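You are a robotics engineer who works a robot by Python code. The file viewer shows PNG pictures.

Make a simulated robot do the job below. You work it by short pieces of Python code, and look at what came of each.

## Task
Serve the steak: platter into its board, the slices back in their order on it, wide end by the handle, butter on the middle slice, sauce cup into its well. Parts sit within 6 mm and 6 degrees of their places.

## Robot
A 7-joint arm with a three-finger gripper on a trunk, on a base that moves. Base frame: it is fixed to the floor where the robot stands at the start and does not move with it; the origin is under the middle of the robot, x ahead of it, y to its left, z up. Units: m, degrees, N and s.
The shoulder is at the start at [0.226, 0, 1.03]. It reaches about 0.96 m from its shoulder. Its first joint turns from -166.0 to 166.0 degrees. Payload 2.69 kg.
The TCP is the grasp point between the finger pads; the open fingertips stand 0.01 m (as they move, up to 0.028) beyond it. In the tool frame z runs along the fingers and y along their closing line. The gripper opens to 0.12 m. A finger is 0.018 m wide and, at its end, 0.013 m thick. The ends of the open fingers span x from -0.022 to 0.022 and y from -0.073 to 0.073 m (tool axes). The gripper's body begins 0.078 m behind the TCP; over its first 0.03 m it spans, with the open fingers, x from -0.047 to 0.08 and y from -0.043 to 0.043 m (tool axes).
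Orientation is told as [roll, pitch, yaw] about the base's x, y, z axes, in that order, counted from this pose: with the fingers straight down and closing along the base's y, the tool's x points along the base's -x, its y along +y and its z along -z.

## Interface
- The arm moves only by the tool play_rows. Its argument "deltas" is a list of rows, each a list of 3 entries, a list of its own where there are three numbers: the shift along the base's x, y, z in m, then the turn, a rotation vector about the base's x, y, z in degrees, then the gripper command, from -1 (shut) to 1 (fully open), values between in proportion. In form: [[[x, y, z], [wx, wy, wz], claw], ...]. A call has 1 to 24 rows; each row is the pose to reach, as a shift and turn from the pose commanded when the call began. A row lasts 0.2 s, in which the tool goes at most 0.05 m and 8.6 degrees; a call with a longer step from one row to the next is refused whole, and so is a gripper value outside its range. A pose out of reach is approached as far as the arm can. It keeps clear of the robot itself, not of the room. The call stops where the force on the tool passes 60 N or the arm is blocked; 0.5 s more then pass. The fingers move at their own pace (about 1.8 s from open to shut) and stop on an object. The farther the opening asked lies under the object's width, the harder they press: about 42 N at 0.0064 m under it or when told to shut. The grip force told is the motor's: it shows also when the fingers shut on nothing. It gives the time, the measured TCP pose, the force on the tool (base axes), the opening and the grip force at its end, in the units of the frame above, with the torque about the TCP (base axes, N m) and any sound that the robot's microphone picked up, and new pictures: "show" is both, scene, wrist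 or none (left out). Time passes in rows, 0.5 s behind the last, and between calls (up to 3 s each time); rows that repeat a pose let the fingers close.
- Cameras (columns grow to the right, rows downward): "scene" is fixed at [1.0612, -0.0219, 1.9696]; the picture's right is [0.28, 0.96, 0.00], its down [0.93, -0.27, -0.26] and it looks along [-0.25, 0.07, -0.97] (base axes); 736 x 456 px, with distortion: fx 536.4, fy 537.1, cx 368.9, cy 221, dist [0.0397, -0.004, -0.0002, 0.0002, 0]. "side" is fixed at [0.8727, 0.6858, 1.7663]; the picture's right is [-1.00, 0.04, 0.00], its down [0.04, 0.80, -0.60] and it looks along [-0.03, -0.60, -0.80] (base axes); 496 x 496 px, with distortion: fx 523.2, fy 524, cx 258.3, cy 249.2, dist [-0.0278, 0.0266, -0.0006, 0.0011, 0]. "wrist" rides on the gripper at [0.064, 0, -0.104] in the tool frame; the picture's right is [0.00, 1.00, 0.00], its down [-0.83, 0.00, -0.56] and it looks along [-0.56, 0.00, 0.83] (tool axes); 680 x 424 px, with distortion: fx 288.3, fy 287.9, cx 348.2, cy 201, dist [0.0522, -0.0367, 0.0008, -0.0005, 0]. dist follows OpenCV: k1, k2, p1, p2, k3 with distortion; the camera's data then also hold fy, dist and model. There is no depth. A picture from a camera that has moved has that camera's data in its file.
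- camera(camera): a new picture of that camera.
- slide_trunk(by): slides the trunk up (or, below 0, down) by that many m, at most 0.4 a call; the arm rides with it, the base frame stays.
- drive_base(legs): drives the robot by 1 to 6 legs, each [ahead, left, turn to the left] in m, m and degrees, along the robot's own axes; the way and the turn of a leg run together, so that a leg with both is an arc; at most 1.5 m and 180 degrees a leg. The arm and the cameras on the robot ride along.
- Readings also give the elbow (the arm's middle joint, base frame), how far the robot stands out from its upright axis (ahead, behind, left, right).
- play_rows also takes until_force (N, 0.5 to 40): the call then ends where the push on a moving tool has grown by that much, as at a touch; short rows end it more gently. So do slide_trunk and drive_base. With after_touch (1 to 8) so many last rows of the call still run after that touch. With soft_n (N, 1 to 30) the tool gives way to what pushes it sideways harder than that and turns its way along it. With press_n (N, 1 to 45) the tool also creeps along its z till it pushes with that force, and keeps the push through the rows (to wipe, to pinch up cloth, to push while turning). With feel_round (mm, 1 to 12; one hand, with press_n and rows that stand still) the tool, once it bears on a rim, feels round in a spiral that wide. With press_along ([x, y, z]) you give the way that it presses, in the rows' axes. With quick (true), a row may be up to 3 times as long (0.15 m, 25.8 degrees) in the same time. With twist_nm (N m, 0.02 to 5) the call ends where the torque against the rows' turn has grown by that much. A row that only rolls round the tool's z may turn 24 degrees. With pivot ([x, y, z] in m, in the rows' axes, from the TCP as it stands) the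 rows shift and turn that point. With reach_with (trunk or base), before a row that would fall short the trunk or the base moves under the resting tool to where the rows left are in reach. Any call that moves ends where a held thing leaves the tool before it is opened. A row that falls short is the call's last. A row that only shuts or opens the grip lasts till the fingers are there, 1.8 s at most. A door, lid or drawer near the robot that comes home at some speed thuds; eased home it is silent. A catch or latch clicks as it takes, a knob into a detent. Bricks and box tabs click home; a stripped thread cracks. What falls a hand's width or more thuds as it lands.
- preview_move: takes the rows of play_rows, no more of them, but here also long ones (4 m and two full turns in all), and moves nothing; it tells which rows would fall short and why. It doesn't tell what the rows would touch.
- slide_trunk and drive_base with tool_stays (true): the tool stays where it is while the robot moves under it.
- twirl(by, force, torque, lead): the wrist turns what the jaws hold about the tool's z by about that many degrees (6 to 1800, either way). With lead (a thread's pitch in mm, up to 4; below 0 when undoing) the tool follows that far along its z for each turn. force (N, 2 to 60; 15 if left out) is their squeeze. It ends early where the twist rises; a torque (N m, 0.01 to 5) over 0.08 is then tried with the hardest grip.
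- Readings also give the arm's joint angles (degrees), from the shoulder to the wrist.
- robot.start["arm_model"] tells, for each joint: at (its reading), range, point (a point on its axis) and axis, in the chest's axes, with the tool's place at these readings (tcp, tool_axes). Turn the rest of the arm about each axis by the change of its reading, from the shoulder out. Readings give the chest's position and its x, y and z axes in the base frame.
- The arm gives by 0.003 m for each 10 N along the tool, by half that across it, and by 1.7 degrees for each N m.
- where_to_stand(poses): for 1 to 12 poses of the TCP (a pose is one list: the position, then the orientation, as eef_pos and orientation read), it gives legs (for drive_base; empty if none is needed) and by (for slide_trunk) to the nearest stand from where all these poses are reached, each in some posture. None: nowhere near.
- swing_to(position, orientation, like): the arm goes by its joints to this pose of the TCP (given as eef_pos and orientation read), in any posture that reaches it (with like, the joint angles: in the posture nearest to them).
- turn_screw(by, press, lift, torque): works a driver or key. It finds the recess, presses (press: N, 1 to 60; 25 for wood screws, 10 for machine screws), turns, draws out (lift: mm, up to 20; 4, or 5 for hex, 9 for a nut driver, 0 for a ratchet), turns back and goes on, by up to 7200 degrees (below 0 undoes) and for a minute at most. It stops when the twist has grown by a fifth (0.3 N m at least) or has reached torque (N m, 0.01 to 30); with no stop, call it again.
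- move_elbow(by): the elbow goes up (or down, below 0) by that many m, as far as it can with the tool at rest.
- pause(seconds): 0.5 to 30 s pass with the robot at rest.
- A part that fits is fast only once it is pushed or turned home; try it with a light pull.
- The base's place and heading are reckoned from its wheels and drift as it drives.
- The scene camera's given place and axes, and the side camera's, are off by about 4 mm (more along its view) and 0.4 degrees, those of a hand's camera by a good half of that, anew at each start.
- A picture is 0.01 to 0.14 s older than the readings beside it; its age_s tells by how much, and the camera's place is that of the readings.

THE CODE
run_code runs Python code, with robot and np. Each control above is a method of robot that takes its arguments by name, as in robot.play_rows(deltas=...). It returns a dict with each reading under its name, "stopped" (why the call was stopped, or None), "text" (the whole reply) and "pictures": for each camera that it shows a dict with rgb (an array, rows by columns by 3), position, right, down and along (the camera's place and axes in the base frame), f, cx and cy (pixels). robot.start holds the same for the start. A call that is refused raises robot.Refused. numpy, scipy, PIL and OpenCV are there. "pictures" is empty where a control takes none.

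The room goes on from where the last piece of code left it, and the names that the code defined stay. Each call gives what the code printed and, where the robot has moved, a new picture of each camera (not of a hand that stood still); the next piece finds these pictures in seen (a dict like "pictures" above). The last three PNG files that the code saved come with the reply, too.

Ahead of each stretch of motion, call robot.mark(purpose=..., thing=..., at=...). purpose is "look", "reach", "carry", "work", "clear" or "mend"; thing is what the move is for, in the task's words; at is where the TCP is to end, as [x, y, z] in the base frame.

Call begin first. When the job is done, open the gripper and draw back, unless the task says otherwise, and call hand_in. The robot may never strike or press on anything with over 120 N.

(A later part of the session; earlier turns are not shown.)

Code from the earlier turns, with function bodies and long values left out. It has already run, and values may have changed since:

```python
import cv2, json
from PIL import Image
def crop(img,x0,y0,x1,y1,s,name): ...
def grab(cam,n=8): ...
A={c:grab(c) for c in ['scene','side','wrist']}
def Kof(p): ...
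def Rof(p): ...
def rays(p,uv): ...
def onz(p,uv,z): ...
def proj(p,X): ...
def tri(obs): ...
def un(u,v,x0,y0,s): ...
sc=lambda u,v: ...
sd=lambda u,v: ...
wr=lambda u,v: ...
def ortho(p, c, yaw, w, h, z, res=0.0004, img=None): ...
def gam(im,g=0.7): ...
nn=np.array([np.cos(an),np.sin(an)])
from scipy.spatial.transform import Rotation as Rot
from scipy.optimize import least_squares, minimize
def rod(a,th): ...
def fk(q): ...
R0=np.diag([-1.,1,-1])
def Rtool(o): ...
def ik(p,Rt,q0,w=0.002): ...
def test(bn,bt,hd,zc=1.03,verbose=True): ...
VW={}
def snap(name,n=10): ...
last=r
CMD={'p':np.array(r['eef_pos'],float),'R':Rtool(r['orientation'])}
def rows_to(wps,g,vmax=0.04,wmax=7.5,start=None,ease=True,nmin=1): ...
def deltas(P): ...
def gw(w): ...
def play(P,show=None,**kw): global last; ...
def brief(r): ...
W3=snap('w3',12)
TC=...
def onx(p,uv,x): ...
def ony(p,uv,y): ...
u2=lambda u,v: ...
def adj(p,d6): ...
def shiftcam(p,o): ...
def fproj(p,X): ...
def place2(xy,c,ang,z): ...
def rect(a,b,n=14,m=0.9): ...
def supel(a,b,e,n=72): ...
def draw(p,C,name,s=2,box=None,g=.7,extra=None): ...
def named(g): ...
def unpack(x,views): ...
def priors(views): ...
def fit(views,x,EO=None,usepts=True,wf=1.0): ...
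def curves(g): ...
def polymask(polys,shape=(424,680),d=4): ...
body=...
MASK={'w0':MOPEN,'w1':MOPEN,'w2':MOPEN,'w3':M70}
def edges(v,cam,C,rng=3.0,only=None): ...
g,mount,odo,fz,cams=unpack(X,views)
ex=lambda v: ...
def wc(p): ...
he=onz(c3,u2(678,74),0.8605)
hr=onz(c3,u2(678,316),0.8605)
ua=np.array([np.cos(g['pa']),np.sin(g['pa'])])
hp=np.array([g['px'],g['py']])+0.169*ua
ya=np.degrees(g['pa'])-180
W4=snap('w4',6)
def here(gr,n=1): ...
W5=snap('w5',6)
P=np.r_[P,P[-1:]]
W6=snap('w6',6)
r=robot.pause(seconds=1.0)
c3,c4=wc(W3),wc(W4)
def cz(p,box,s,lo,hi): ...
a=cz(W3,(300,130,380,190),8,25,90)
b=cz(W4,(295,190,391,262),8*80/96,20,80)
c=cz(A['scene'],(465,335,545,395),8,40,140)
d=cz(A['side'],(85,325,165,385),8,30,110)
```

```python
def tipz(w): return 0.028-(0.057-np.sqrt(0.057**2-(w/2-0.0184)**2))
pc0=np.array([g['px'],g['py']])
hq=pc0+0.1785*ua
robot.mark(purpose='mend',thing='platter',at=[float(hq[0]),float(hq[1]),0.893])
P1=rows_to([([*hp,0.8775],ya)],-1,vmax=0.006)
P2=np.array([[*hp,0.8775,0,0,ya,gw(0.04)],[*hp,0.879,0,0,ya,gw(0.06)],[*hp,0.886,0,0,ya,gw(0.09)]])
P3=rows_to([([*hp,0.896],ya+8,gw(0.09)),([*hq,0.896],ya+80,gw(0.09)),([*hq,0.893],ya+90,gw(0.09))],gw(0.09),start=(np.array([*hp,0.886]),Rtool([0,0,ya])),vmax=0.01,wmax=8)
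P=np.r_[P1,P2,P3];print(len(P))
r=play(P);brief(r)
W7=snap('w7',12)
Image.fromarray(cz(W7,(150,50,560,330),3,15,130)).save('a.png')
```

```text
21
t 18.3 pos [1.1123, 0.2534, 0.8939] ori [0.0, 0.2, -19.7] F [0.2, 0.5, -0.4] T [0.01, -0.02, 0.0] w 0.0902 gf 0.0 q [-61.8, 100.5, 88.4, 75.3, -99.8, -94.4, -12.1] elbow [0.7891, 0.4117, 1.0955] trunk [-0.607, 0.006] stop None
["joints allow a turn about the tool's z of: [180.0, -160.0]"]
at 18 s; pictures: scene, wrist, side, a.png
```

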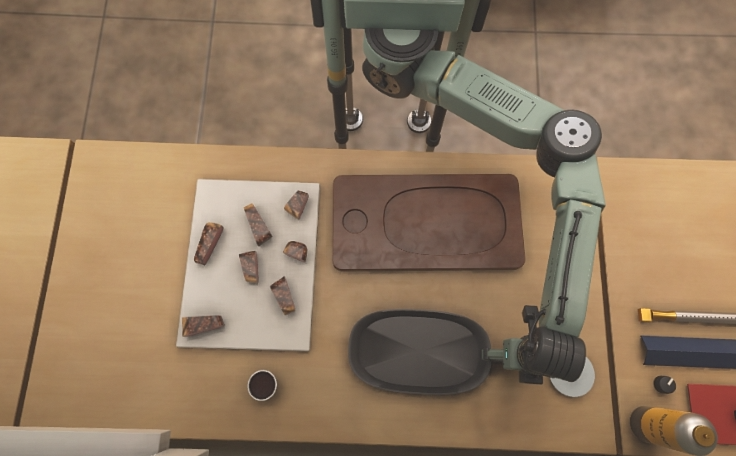

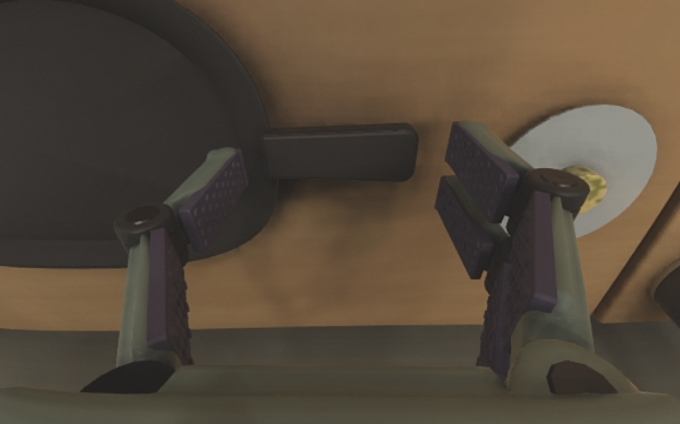

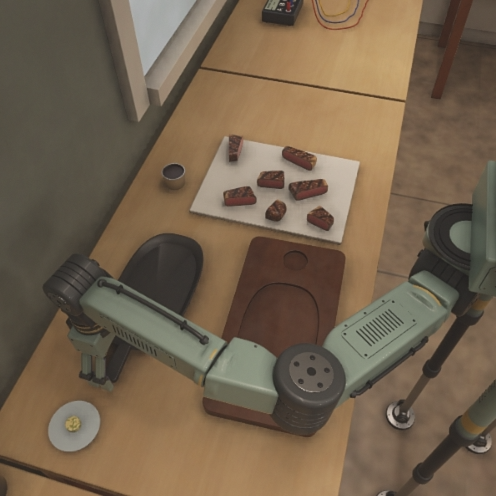

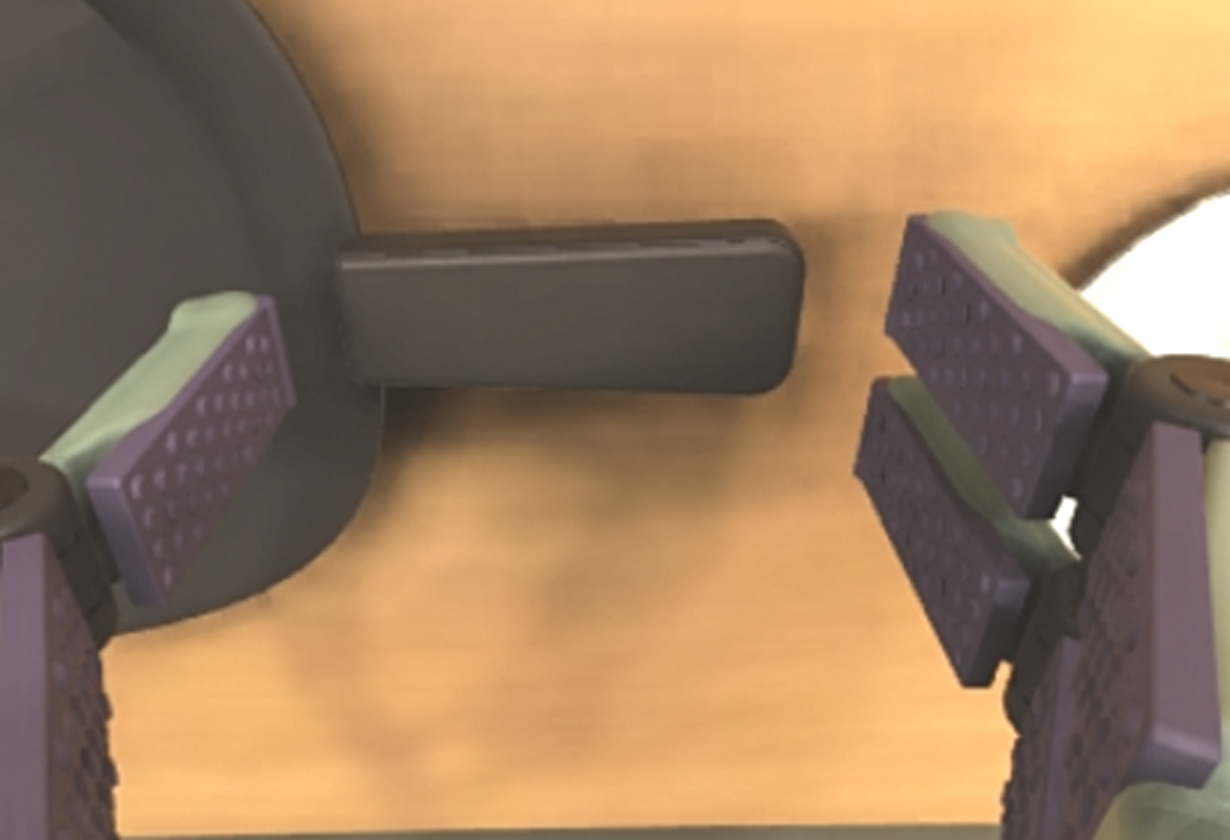

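```python
W7=snap('w7',40)
Image.fromarray(cz(W7,(235,110,305,195),14,30,80)).save('a.png')
c7=wc(W7)
u3=lambda u,v:un(u,v,150,50,3)
for nm,uv in [('rootnear_top',(342,268)),('rootfar_top',(355,384)),('endnear',(803,262)),('endfar',(790,372))]:
    for z in (0.860,0.863):
        X_=onz(c7,u3(*uv),z);d=X_[:2]-pc0;print(nm,z,X_,'u',d@ua,'v',d@[-ua[1],ua[0]])
tc=adj(TC,mount)
for uv,x in [((272,297),.009),((296,403),-.009),((908,217),.022),((885,330),.004),((875,381),-.004),((853,468),-.022)]: print(onx(tc,u3(*uv),x))
print(tipz(0.0902))
```

```text
rootnear_top 0.86 [1.092  0.2193 0.86  ] u 0.1408641825637234 v 0.005907881982593767
rootnear_top 0.863 [1.0912 0.2205 0.863 ] u 0.14177064965732888 v 0.007081466632642447
rootfar_top 0.86 [1.1118 0.2111 0.86  ] u 0.1398246275045182 v -0.01548361359715758
rootfar_top 0.863 [1.1106 0.2125 0.863 ] u 0.1407542848142999 v -0.013832831128259941
endnear 0.86 [1.1156 0.2901 0.86  ] u 0.21550219532870288 v 0.007612187353380366
endnear 0.863 [1.1143 0.2898 0.863 ] u 0.21474365041966967 v 0.00874775265117924
endfar 0.86 [1.1347 0.2839 0.86  ] u 0.2160986969654686 v -0.012428539010797782
endfar 0.863 [1.1329 0.2837 0.863 ] u 0.21532684540010813 v -0.010845908622412526
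[ 0.009  -0.0463  0.0204]
[-0.009 -0.046  0.02 ]
[0.022  0.0456 0.02  ]
[0.004  0.0463 0.0213]
[-0.004   0.0459  0.0197]
[-0.022   0.046   0.0217]
0.021359805400736013
at 18 s; pictures: a.png
```

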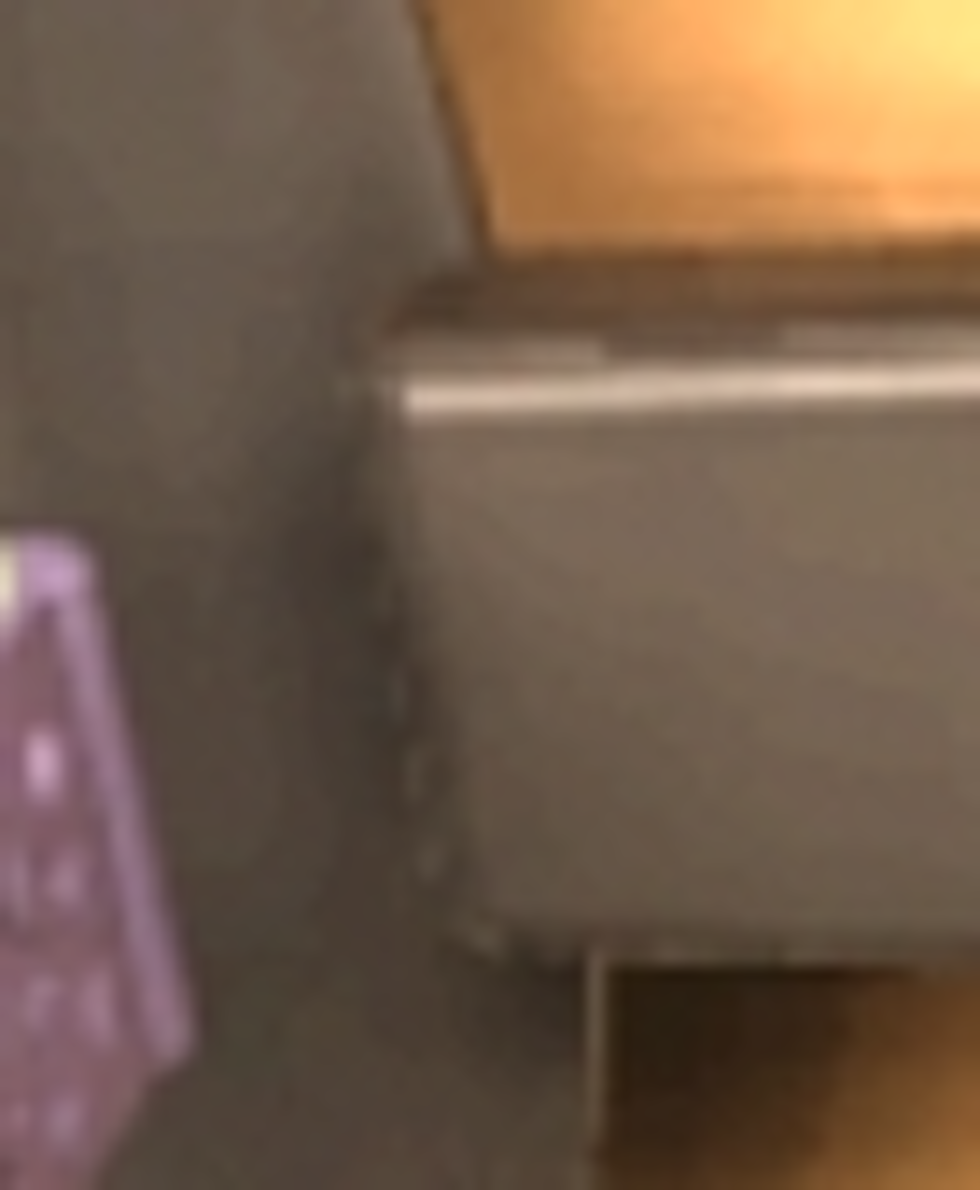

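```python
CAM={'scene':cams['scene'],'side':cams['side']}
def fixed(name,tag,n=8):
    q=grab(name,n);VW[tag]=q;c=dict(CAM[name]);c['rgb']=q['rgb'];c['f32']=q['f32'];return c
def boxmask(shape,boxes):
    m=np.zeros(shape,bool)
    for x0,y0,x1,y1 in boxes:m[y0:y1,x0:x1]=True
    return m
def fitparts(g,keys,cs,only,rngs=(5,3,2),sig=None):
    g=dict(g)
    for rng in rngs:
        C=curves(g);E=sum([edges(v,c,C,rng,only) for v,c in cs.items()],[])
        x0=np.array([g[k] for k in keys])
        def f(x):
            h=dict(g);h.update(zip(keys,x));C=curves(h)
            return np.concatenate([((fproj(cs[v],C[n][0][idx])-uv)*nr).sum(1)/s for v,n,idx,uv,nr,s in E]+[(x-x0)/0.02])
        s=least_squares(f,x0,x_scale=0.003,loss='soft_l1');g.update(zip(keys,s.x))
    C=curves(g)
    for v,n,idx,uv,nr,sg in E:
        e=((fproj(cs[v],C[n][0][idx])-uv)*nr).sum(1);print(v,n,len(idx),round(e.mean(),2),round(e.std(),2),end=' | ')
    print({k:round(float(g[k]),4) for k in keys})
    return g,E
s1=fixed('scene','s1');d1=fixed('side','d1')
MASK['s1']=boxmask((456,736),[(478,300,600,400)]);MASK['d1']=boxmask((496,496),[(40,285,330,400)])
g1,E=fitparts(g,['px','py','pa'],{'s1':s1,'d1':d1},['rim'])
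print(np.degrees(g1['pa']),np.degrees(g['pa']))
draw(c7,curves(g1),'a.png',g=.5)
```

```text
s1 rim 54 -0.11 0.43 | d1 rim 32 0.07 0.38 | {'px': 1.0537, 'py': 0.0844, 'pa': 1.2326}
70.62151621308789 70.26663553222542
at 18 s; pictures: a.png
```

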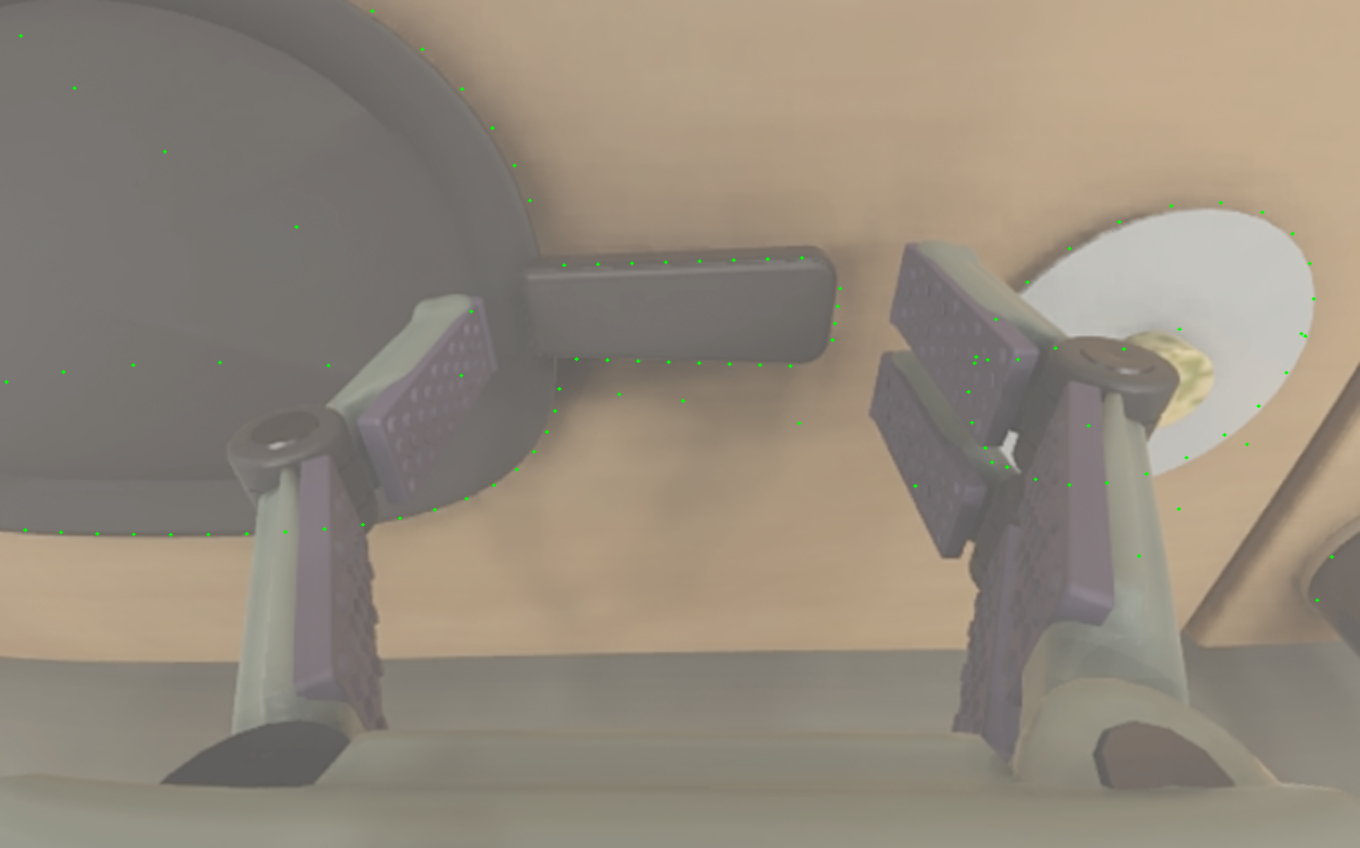

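```python
CMD['p']=CMD['p']+np.array([0.0016,0.0002,0.0003])
ua1=np.array([np.cos(g1['pa']),np.sin(g1['pa'])]);hq=np.array([1.1124,0.2517])+0.0005*ua1;yb=np.degrees(g1['pa'])-90
robot.mark(purpose='reach',thing='platter',at=[float(hq[0]),float(hq[1]),0.88])
zs=[0.890,0.887,0.885,0.8835,0.882,0.881,0.880,0.879,0.878,0.877,0.876,0.875,0.874]
P=np.array([[*hq,z,0,0,yb,gw(0.081)] for z in zs])
r=play(P,until_force=2.5);brief(r)
W8=snap('w8',20)
Image.fromarray(cz(W8,(180,90,520,260),4,15,100)).save('a.png')
```

```text
STOPPED stopped in row 9: the force on the tool changed by as much as was asked; the commanded pose now lies on the row's line, as far along as the tool got
t 20.5 pos [1.1105, 0.2524, 0.8808] ori [0.0, 0.2, -19.7] F [0.0, -0.3, 0.9] T [-0.01, 0.05, -0.03] w 0.0812 gf 0.5 q [-62.0, 99.4, 88.8, 76.0, -98.9, -93.6, -12.5] elbow [0.791, 0.4149, 1.0899] trunk [-0.607, 0.006] stop stopped in row 9: the force on the tool changed by as much as was asked; the commanded pose now lies on the row's line, as far along as the tool got
["joints allow a turn about the tool's z of: [180.0, -160.0]", "stopped in row 9: the force on the tool changed by as much as was asked; the commanded pose now lies on the row's line, as far along as the tool got"]
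at 20 s; pictures: scene, wrist, side, a.png
```

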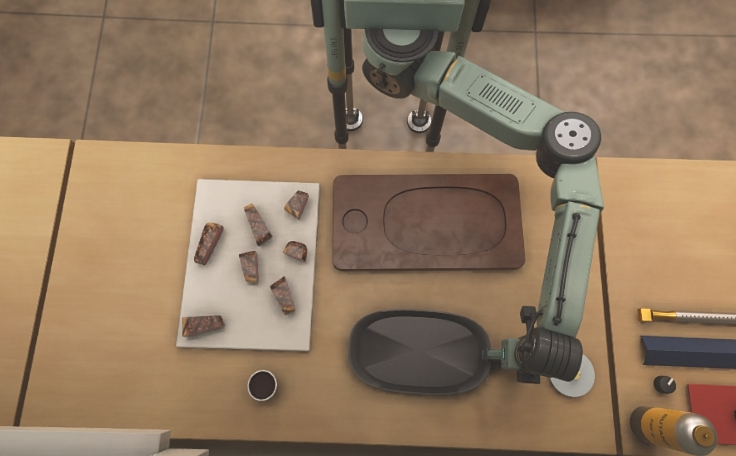

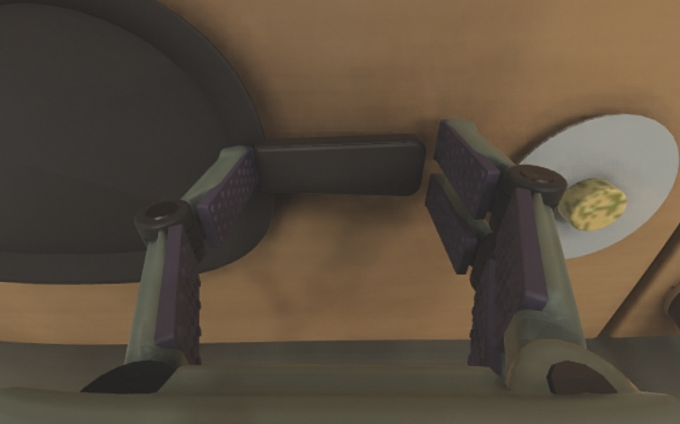

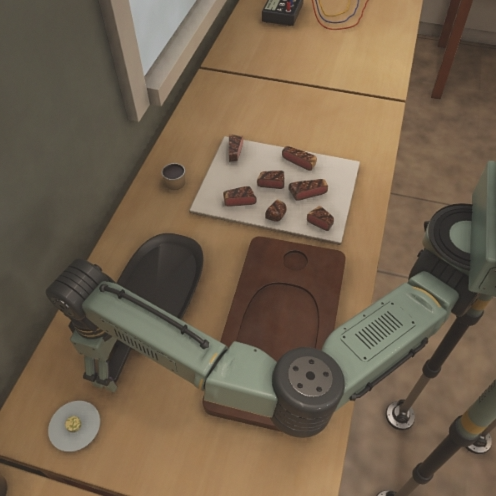

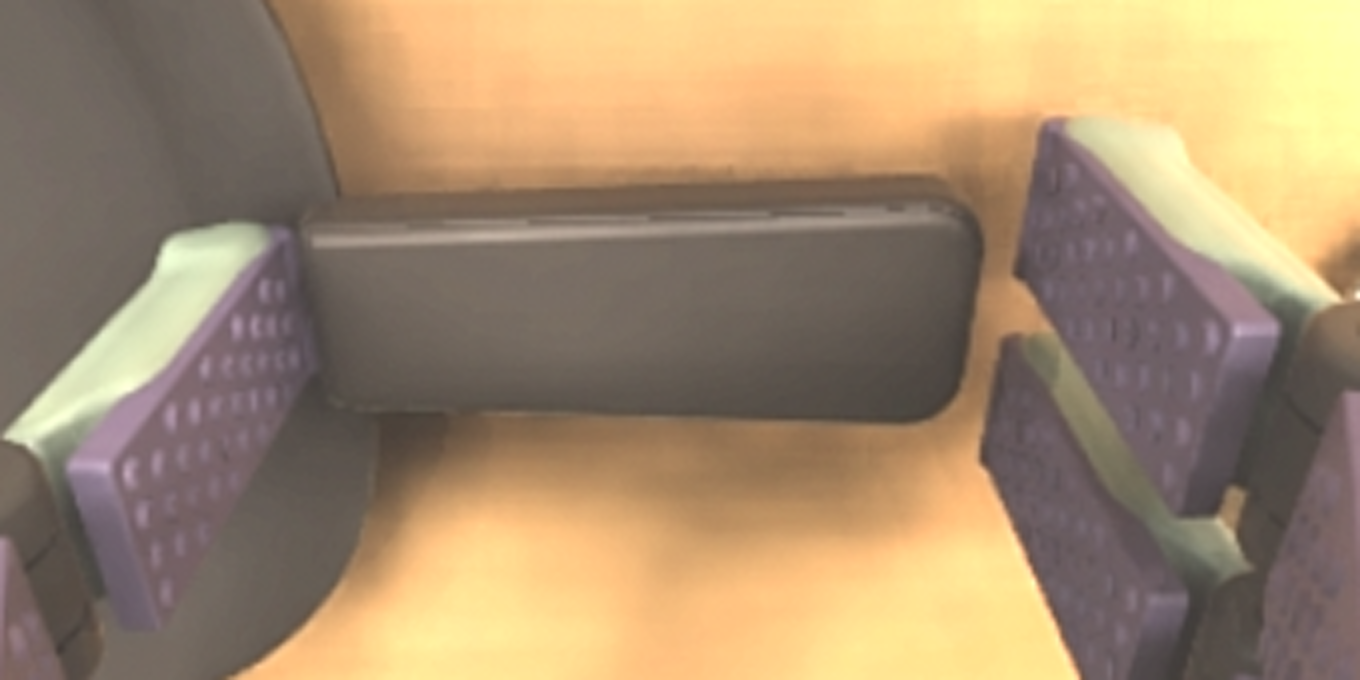

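```python
print(W8['position']-Rtool([0,0,yb])@np.array([0.064,0,-0.104]))
CMD['p']=np.array([hq[0]-0.0007,hq[1],0.8806]);CMD['R']=Rtool([0,0,yb]);CMD['yaw']=yb
zg=0.8822
P=np.array([[*hq,zg,0,0,yb,gw(0.081)],[*hq,zg,0,0,yb,-1],[*hq,zg,0,0,yb,-1]])
r=play(P);brief(r)
W9=snap('w9',20)
Image.fromarray(cz(W9,(180,90,520,260),4,15,100)).save('a.png')
```

```text
[1.1132 0.254  0.8808]
t 21.7 pos [1.1136, 0.2504, 0.8819] ori [-0.2, 0.3, -19.7] F [-0.6, -2.2, -0.1] T [0.01, -0.09, -0.07] w 0.076 gf 41.2 q [-61.7, 99.4, 88.6, 75.5, -99.0, -93.9, -12.4] elbow [0.7927, 0.4154, 1.0906] trunk [-0.607, 0.006] stop None
['mean force: [-0.86, -2.19, 0.13]', "joints allow a turn about the tool's z of: [180.0, -160.0]"]
at 22 s; pictures: scene, wrist, side, a.png
```

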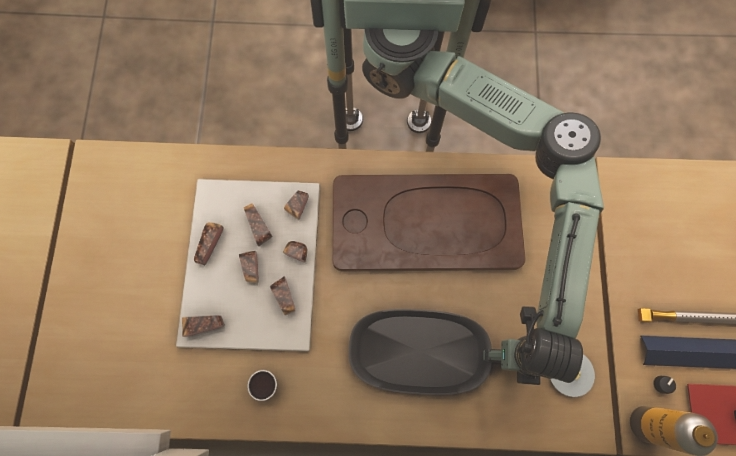

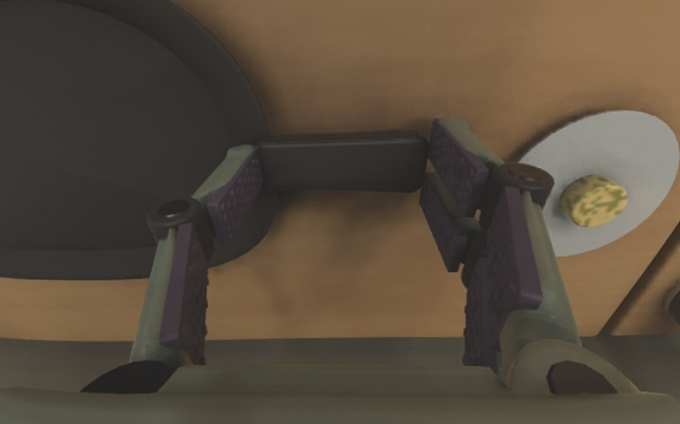

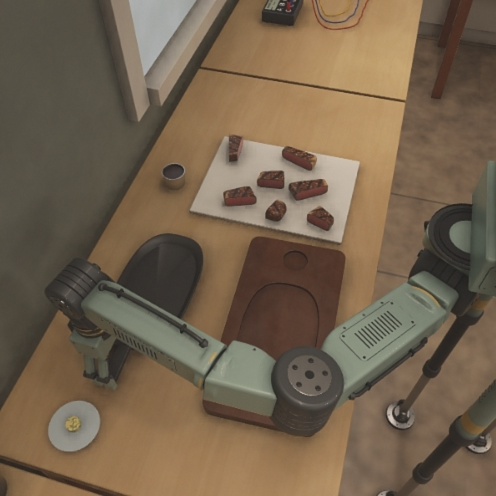

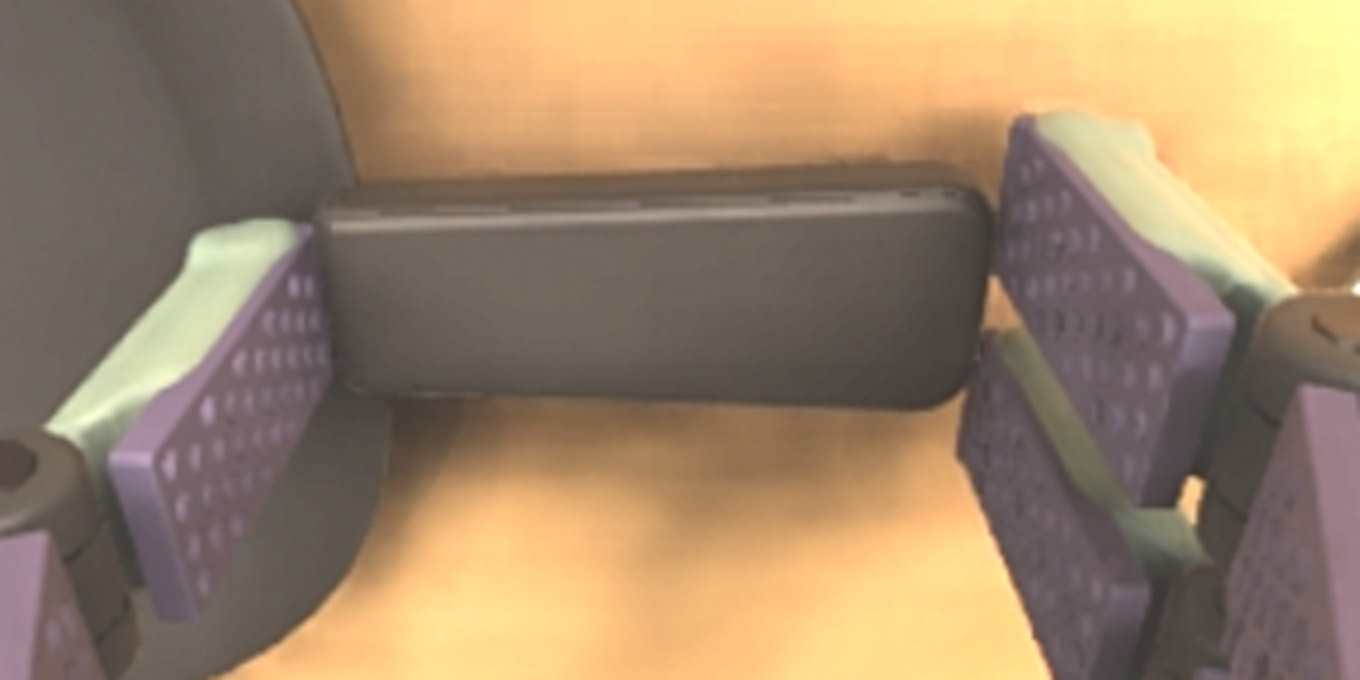

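```python
robot.mark(purpose='carry',thing='platter',at=[0.8555,0.3875,0.895])
P=rows_to([([*hq,zg+0.012],[-2.6,0,yb])],-1,vmax=0.0028)
P=np.r_[P,P[-1:],P[-1:]]
r=play(P);brief(r)
W10=snap('w10',20)
Image.fromarray(cz(W10,(180,90,520,260),4,15,100)).save('a.png')
```

```text
t 23.4 pos [1.1127, 0.2524, 0.8888] ori [-0.6, 0.0, -19.5] F [0.4, -0.9, -8.0] T [1.09, -0.4, 0.04] w 0.076 gf 41.4 q [-61.9, 99.7, 87.7, 75.2, -99.4, -94.5, -12.3] elbow [0.7888, 0.4146, 1.0936] trunk [-0.607, 0.006] stop None
['mean force: [0.02, 0.5, -7.64]', "joints allow a turn about the tool's z of: [180.0, -160.0]"]
at 23 s; pictures: scene, wrist, side, a.png
```

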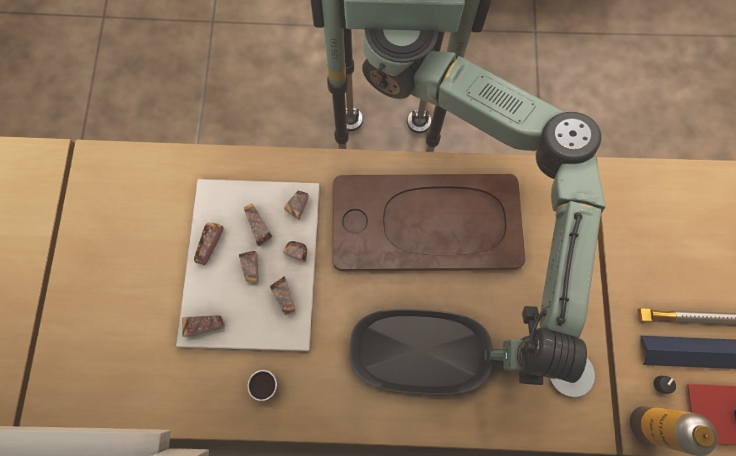

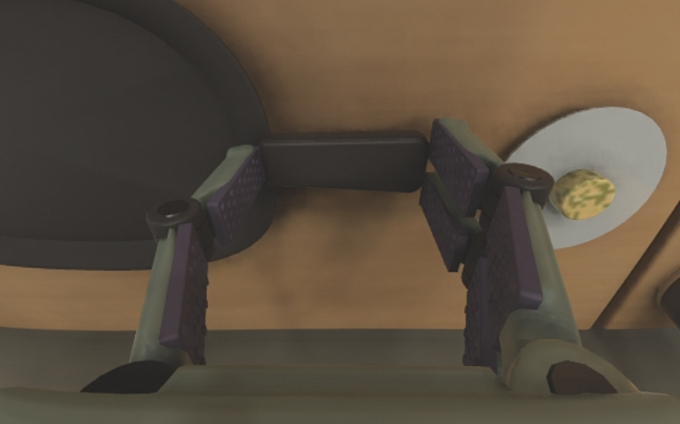

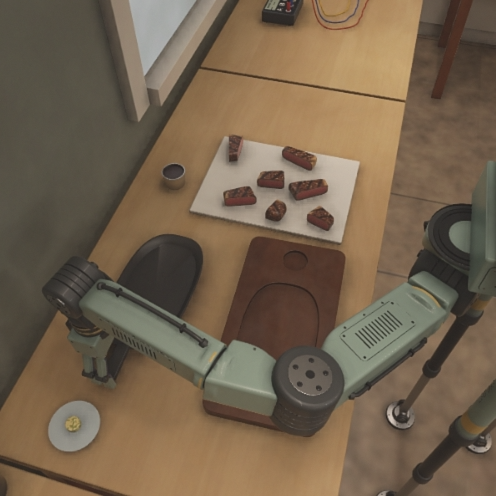

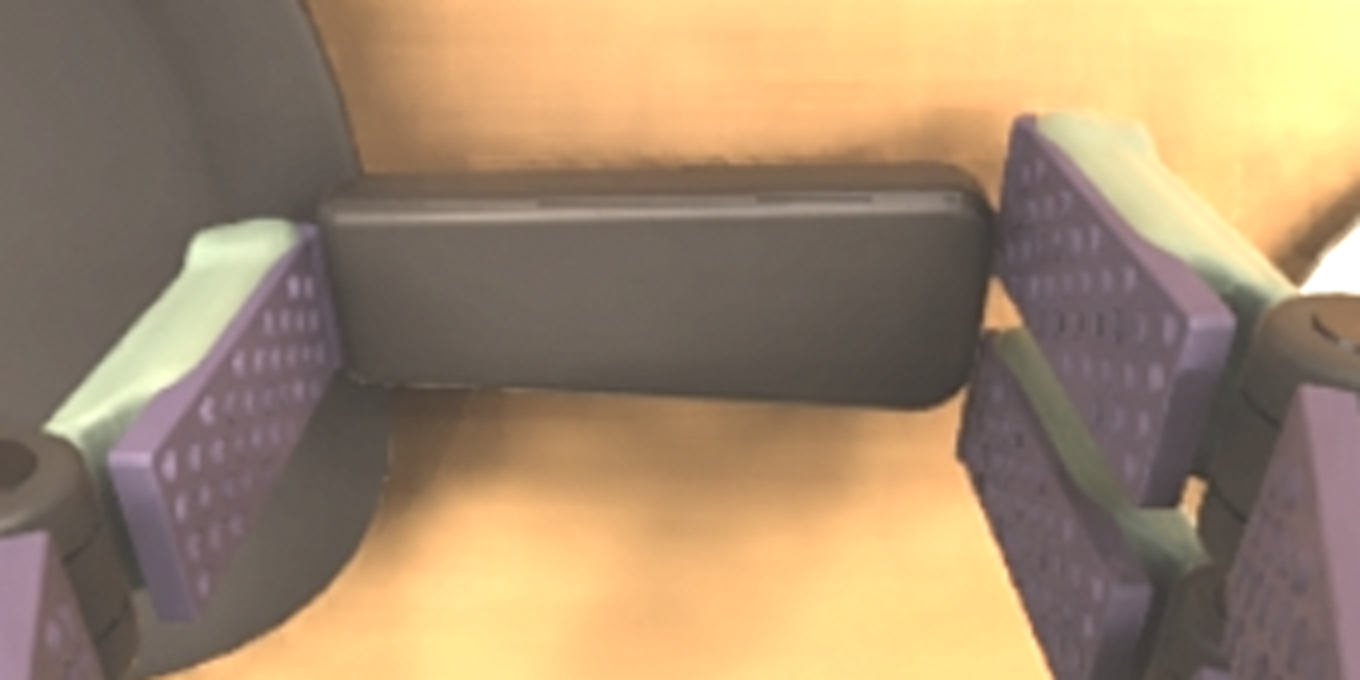

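```python
def platter_local(g):
    P,N=supel(g['pA'],g['pB'],g['pe'],144);k=np.ones(144,bool);k[:6]=k[-6:]=False
    rim=(np.c_[P[k],np.full(k.sum(),g['pz']-0.84)],np.c_[N[k],np.zeros(k.sum())])
    s=np.linspace(0.1,0.85,12);u=0.142+s*0.075;w=g['hw0']+s*(g['hw1']-g['hw0']);o=np.ones(12)
    h=(np.c_[u,-w,o*(g['hz']-0.84)],np.c_[0*o,-o,0*o])
    return {'rim':rim,'handle':h}
def posed(L,x):
    R=Rot.from_euler('xyz',x[3:6]).as_matrix()
    return {n:(P@R.T+x[:3],N@R.T) for n,(P,N) in L.items()}
def fitpose(L,x,cs,rngs=(6,4,2.5),prior=None,verbose=True):
    x=np.array(x,float);x0=x.copy();prior=np.array([.02]*3+[.1]*3) if prior is None else np.array(prior)
    for rng in rngs:
        C=posed(L,x);E=sum([edges(v,c,C,rng) for v,c in cs.items()],[])
        def f(x):
            C=posed(L,x)
            return np.concatenate([((fproj(cs[v],C[n][0][idx])-uv)*nr).sum(1)/s for v,n,idx,uv,nr,s in E]+[(x-x0)/prior])
        s=least_squares(f,x,x_scale=[.002]*3+[.01]*3,loss='soft_l1');x=s.x
    C=posed(L,x)
    if verbose:
        for v,n,idx,uv,nr,sg in E:
            e=((fproj(cs[v],C[n][0][idx])-uv)*nr).sum(1);print(v,n,len(idx),round(e.mean(),2),round(e.std(),2),end=' | ')
        print(x[:3],np.degrees(x[3:]))
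    return x,E
PL=platter_local(g)
M76=polymask([body,[(518,288),(530,370),(440,490),(410,520),(410,735),(255,730),(305,470),(290,430),(330,398),(385,385),(455,295)],[(865,235),(935,238),(1000,325),(1080,330),(1105,365),(1095,410),(1160,690),(1150,735),(925,735),(900,545),(838,410),(852,342),(860,320)]])
s2=fixed('scene','s2');d2=fixed('side','d2')
MASK['s2']=MASK['s1'];MASK['d2']=MASK['d1'];MASK['w9']=M76;MASK['w10']=M76
x1=np.array([g1['px'],g1['py'],0.84,0,0,g1['pa']])
xa,_=fitpose(PL,x1,{'s1':s1,'d1':d1})
xb,_=fitpose(PL,x1,{'s2':s2,'d2':d2})
xc,_=fitpose(PL,x1,{'w9':wc(W9)})
xd,E=fitpose(PL,xb,{'w10':wc(W10)})
for x in (xa,xb,xc,xd):
    R=Rot.from_euler('xyz',x[3:6]).as_matrix();print('far',x[:3]+R@[-0.122,0,0],'grip',x[:3]+R@[0.178,0,0])
draw(wc(W10),posed(PL,xd),'a.png',g=.5,extra=np.concatenate([e[3] for e in E]))
```

```text
s1 rim 108 -0.23 0.54 | d1 rim 62 0.01 0.21 | [1.0537 0.0845 0.8404] [ 2.1756  0.5484 70.5181]
s2 rim 106 -0.36 0.61 | d2 rim 63 0.05 0.23 | [1.054  0.0869 0.8443] [ 3.4399 -0.9049 70.1435]
w9 rim 26 -0.0 0.1 | w9 handle 10 0.01 0.12 | [1.0484 0.0873 0.8483] [ 1.7438 -0.4945 71.0939]
w10 rim 26 0.0 0.11 | w10 handle 10 0.03 0.29 | [1.0469 0.0906 0.8543] [ 3.4953 -1.7857 70.8664]
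far [ 1.013  -0.0305  0.8415] grip [1.113  0.2523 0.8387]
far [ 1.0126 -0.0278  0.8424] grip [1.1145 0.2543 0.8471]
far [ 1.0089 -0.0281  0.8473] grip [1.1061 0.2557 0.8499]
far [ 1.0069 -0.0246  0.8505] grip [1.1052 0.2586 0.8599]
at 23 s; pictures: a.png
```

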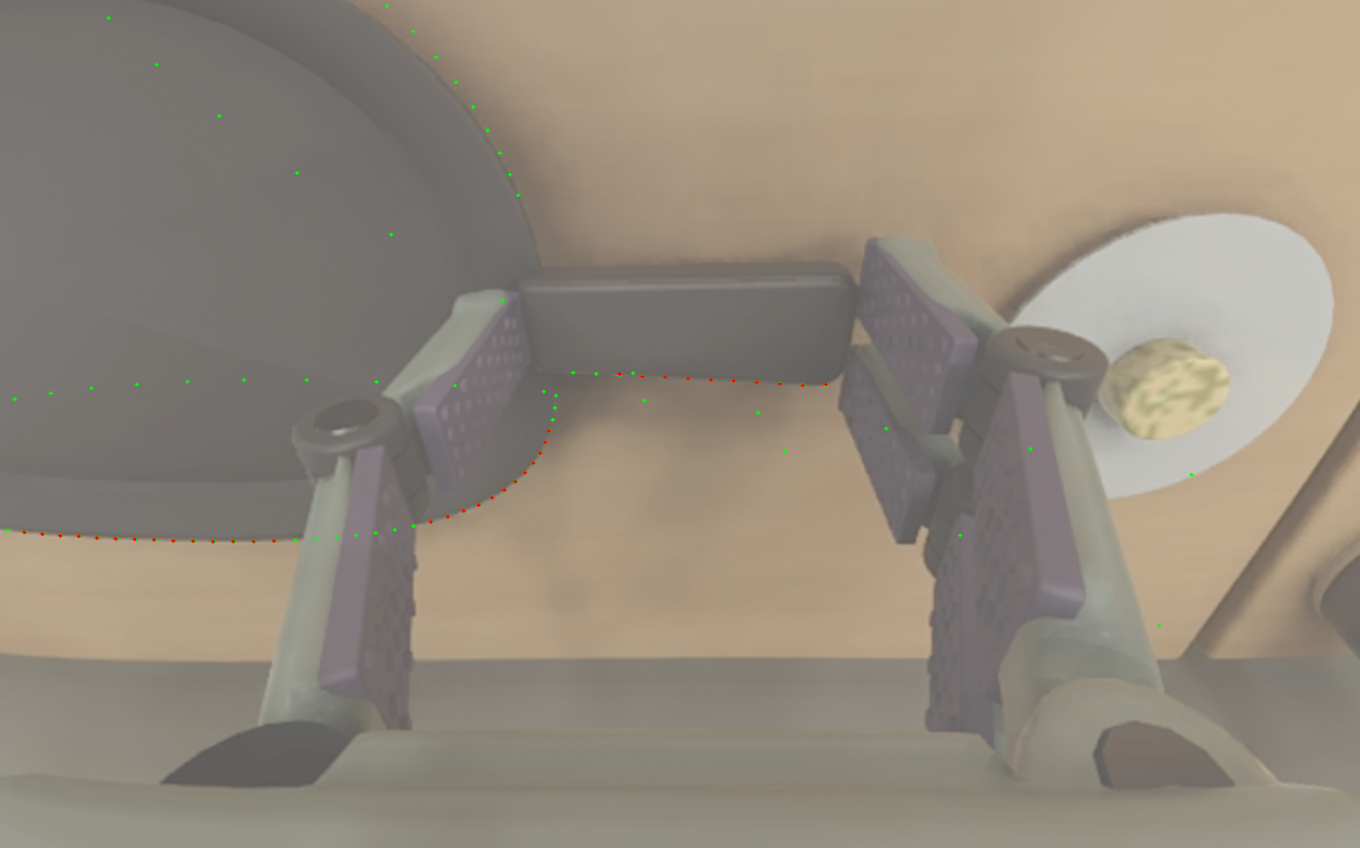

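```python
P=rows_to([([*hq,zg+0.016],[-3.1,0,yb])],-1,vmax=0.002)
P=np.r_[P,P[-1:],P[-1:],P[-1:]]
r=play(P);brief(r)
W11=snap('w11',20);MASK['w11']=M76
Image.fromarray(np.vstack([cz(W10,(180,110,520,210),4,15,100),cz(W11,(180,110,520,210),4,15,100)])).save('a.png')
s3=fixed('scene','s3');d3=fixed('side','d3');MASK['s3']=MASK['s1'];MASK['d3']=MASK['d1']
xe,_=fitpose(PL,xb,{'s3':s3,'d3':d3})
R=Rot.from_euler('xyz',xe[3:6]).as_matrix();print('far',xe[:3]+R@[-0.122,0,0],'grip',xe[:3]+R@[0.178,0,0])
```

```text
t 24.9 pos [1.1135, 0.2525, 0.896] ori [-1.0, -0.1, -19.5] F [0.3, 0.2, -8.8] T [1.13, -0.46, 0.02] w 0.076 gf 41.3 q [-62.0, 99.8, 87.2, 74.9, -99.7, -94.9, -12.0] elbow [0.7884, 0.4122, 1.0912] trunk [-0.607, 0.006] stop None
['mean force: [0.36, 0.0, -8.7]', "joints allow a turn about the tool's z of: [180.0, -170.0]"]
s3 rim 108 -0.48 0.53 | d3 rim 63 0.21 0.56 | [1.055  0.0871 0.8494] [ 4.0437 -3.1495 69.2279]
far [ 1.0118 -0.0268  0.8427] grip [1.118  0.2533 0.8592]
at 25 s; pictures: scene, wrist, side, a.png
```

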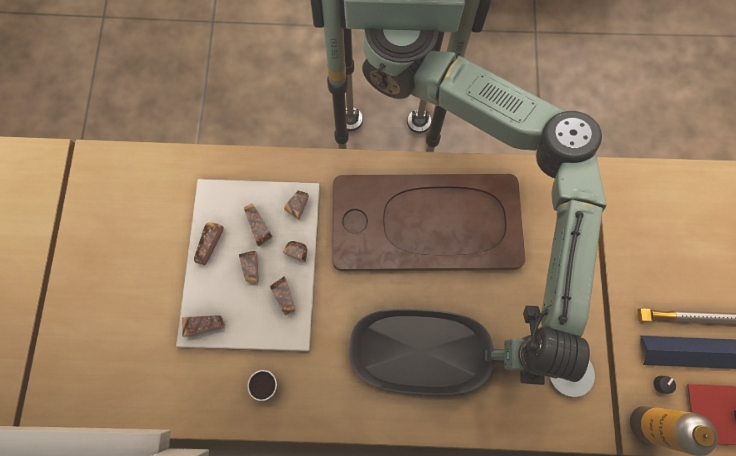

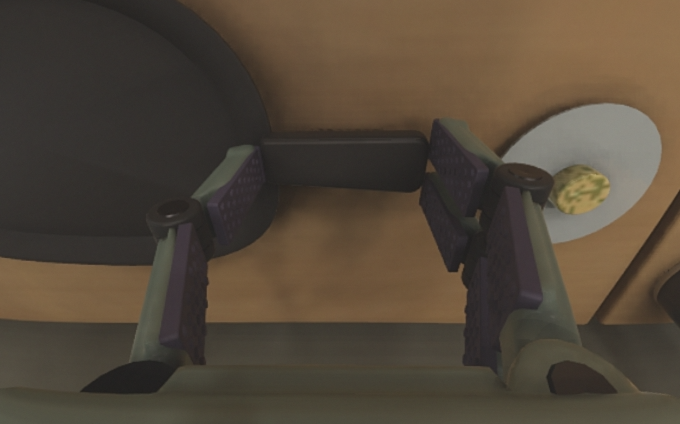

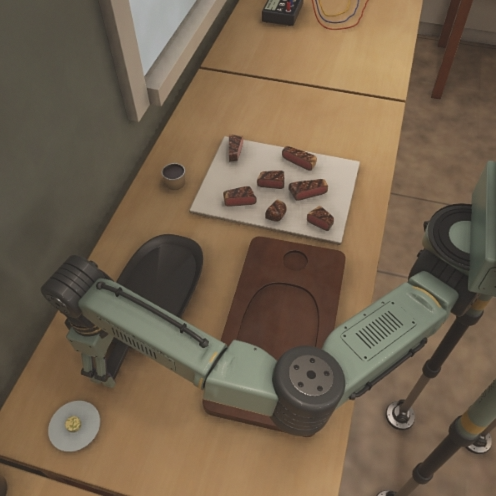

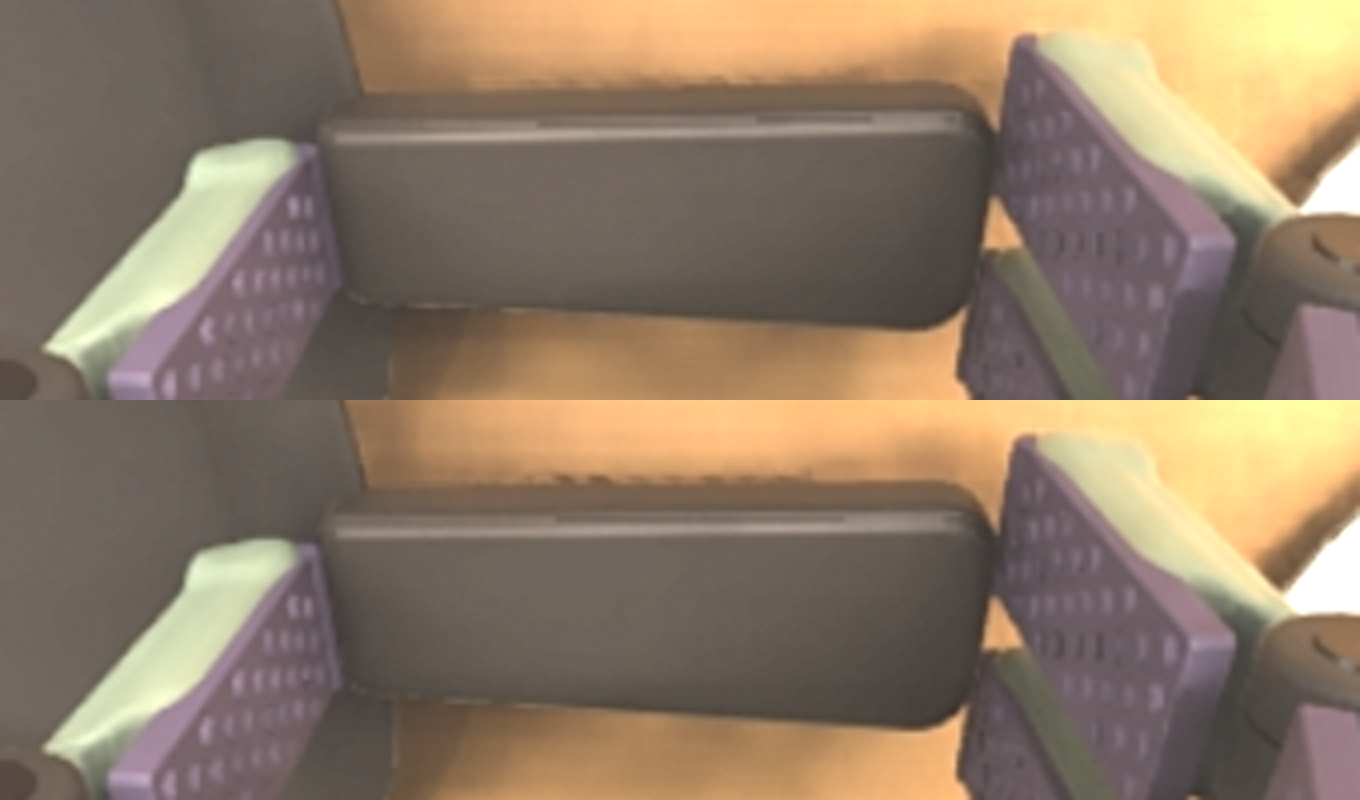

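```python
CH=np.array(last['chest position']);CR=np.array(last['chest axes']).T;print(CH,CR)
def ikw(p,o,q0,w=0.002):
    q,e,a,ps=ik(CR.T@(np.array(p)-CH),CR.T@Rtool(o),np.array(q0,float),w);return q,e,a,CR@ps[3]+CH
def tcp_for(Q,zs,psi,al,lift=0):
    """Q: xy of the platter's far bottom edge; zs: support height"""
    a=np.radians(al);R=Rot.from_euler('zy',[0,-al],degrees=True).as_matrix();Rz=Rot.from_euler('z',psi,degrees=True).as_matrix()
    low=min(0,(R@[-0.020,0,0.0125])[2])
    return np.r_[Q,zs-low+lift]+Rz@R@np.array([0.302,0,0.0417])
ub=np.array([np.cos(g['ba']),np.sin(g['ba'])]);psb=np.degrees(g['ba']);cb=np.array([g['bx'],g['by']])
Q1=hq-0.302*ua1;Q2=cb-0.124*ub;print(Q1,Q2,psb)
q=last['joint angles']
for Q,zs,psi,al,l in [(Q1,.84,70.6,0,0),(Q1,.84,70.6,20,0),(Q1,.84,70.6,40,0.04)]+[(Q2+0.02*ub,.8525,ps,40,0.03) for ps in (35,45,55,65,74.5)]+[(Q2+.01*ub,.8525,ps,30,0) for ps in (55,65,74.5)]+[(Q2,.8525,74.5,20,0),(Q2,.8525,74.5,10,0),(Q2,.8525,74.5,0,0)]:
    p=tcp_for(Q,zs,psi,al,l);q,e,a,el=ikw(p,[al,0,psi-90],q);print(psi,al,p,np.round(q),round(e,4),round(a,1),el)
```

```text
[0.4159 0.2215 1.0307] [[ 0.9521  0.3058  0.0007]
 [-0.3058  0.9521 -0.0001]
 [-0.0007 -0.0001  1.    ]]
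[ 1.0124 -0.0327] [0.775  0.0969] 74.52594809606545
70.6 0 [1.1127 0.2521 0.8817] [-62.  99.  88.  76. -98. -94. -13.] 0.0 0.0 [0.7903 0.4137 1.0882]
70.6 20 [1.1019 0.2215 0.9825] [ -56.  112.   89.   81.  -93. -102.  -22.] 0.0 0.0 [0.7942 0.3704 1.1669]
70.6 40 [1.0803 0.1602 1.1093] [ -47.  121.   88.   81.  -84. -112.  -24.] 0.0251 4.9 [0.7975 0.3097 1.2171]
35 40 [0.9479 0.2334 1.1118] [ -79.  112.   56.  122.  -86. -112.   -4.] 0.0 0.0 [0.6924 0.4651 1.1818]
45 40 [0.925  0.2608 1.1118] [ -85.  116.   57.  123.  -91. -112.  -11.] 0.0 0.0 [0.6603 0.4684 1.2085]
55 40 [0.8977 0.2837 1.1118] [ -91.  121.   57.  124.  -96. -112.  -19.] 0.0007 0.2 [0.6279 0.4674 1.2326]
65 40 [0.8668 0.3015 1.1118] [ -97.  121.   55.  128. -100. -112.  -25.] 0.0127 3.2 [0.5942 0.4787 1.2335]
74.5 40 [0.835  0.3132 1.1118] [-104.  121.   53.  131. -104. -112.  -32.] 0.0238 6.0 [0.5602 0.4857 1.2345]
55 30 [0.9157 0.3036 1.0396] [ -92.  116.   65.  124.  -96. -104.  -17.] 0.0 0.0 [0.6263 0.4895 1.1993]
65 30 [0.8794 0.3246 1.0396] [ -97.  117.   64.  127. -100. -107.  -25.] 0.0 0.0 [0.6001 0.4949 1.2054]
74.5 30 [0.842  0.3384 1.0396] [-102.  118.   62.  130. -104. -109.  -33.] 0.0 0.0 [0.5748 0.4975 1.2118]
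74.5 20 [0.847  0.3566 0.995 ] [-105.  110.   66.  129. -103. -105.  -29.] 0.0 0.0 [0.5626 0.5223 1.1662]
74.5 10 [0.8525 0.3765 0.946 ] [-107.  102.   71.  126. -102. -102.  -23.] 0.0 0.0 [0.5486 0.5403 1.1168]
74.5 0 [0.8557 0.3879 0.8942] [-109.   95.   77.  122. -101.  -99.  -17.] 0.0 0.0 [0.5382 0.5497 1.0679]
at 25 s; pictures: none, as the robot has not moved
```

```python
q0=[-50,115,85,85,-85,-105,-20]
for fr in (0,0.33,0.66,1):
  Q=Q1+(Q2+0.02*ub-Q1)*fr
  for al in (35,40):
    out=[]
    for psi in (35,45,55,65):
        p=tcp_for(Q,.84,psi,al,0.04);q,e,a,el=ikw(p,[al,0,psi-90],q0);out.append(f'{psi}: e{e*1000:.0f} j2={q[1]:.0f} j6={q[5]:.0f} n={p[:2]@nn:.2f}')
    print(fr,al,out)
```

```text
0 35 ['35: e0 j2=117 j6=-96 n=1.11', '45: e0 j2=118 j6=-101 n=1.08', '55: e0 j2=119 j6=-107 n=1.04', '65: e0 j2=120 j6=-112 n=1.00']
0 40 ['35: e0 j2=119 j6=-97 n=1.10', '45: e0 j2=120 j6=-103 n=1.07', '55: e0 j2=121 j6=-109 n=1.03', '65: e13 j2=121 j6=-112 n=1.00']
0.33 35 ['35: e0 j2=118 j6=-99 n=1.02', '45: e0 j2=119 j6=-103 n=0.99', '55: e0 j2=120 j6=-108 n=0.95', '65: e4 j2=121 j6=-112 n=0.91']
0.33 40 ['35: e0 j2=121 j6=-100 n=1.01', '45: e0 j2=121 j6=-106 n=0.98', '55: e2 j2=121 j6=-112 n=0.95', '65: e20 j2=121 j6=-112 n=0.91']
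0.66 35 ['35: e0 j2=116 j6=-102 n=0.93', '45: e0 j2=117 j6=-107 n=0.90', '55: e0 j2=118 j6=-112 n=0.86', '65: e4 j2=121 j6=-112 n=0.83']
0.66 40 ['35: e0 j2=119 j6=-104 n=0.92', '45: e0 j2=120 j6=-109 n=0.89', '55: e5 j2=121 j6=-112 n=0.86', '65: e19 j2=121 j6=-112 n=0.82']
1 35 ['35: e0 j2=110 j6=-108 n=0.84', '45: e0 j2=112 j6=-112 n=0.81', '55: e0 j2=116 j6=-112 n=0.77', '65: e0 j2=120 j6=-112 n=0.73']
1 40 ['35: e0 j2=112 j6=-111 n=0.83', '45: e0 j2=116 j6=-112 n=0.80', '55: e0 j2=121 j6=-112 n=0.77', '65: e12 j2=121 j6=-112 n=0.73']
at 25 s; pictures: none, as the robot has not moved
```

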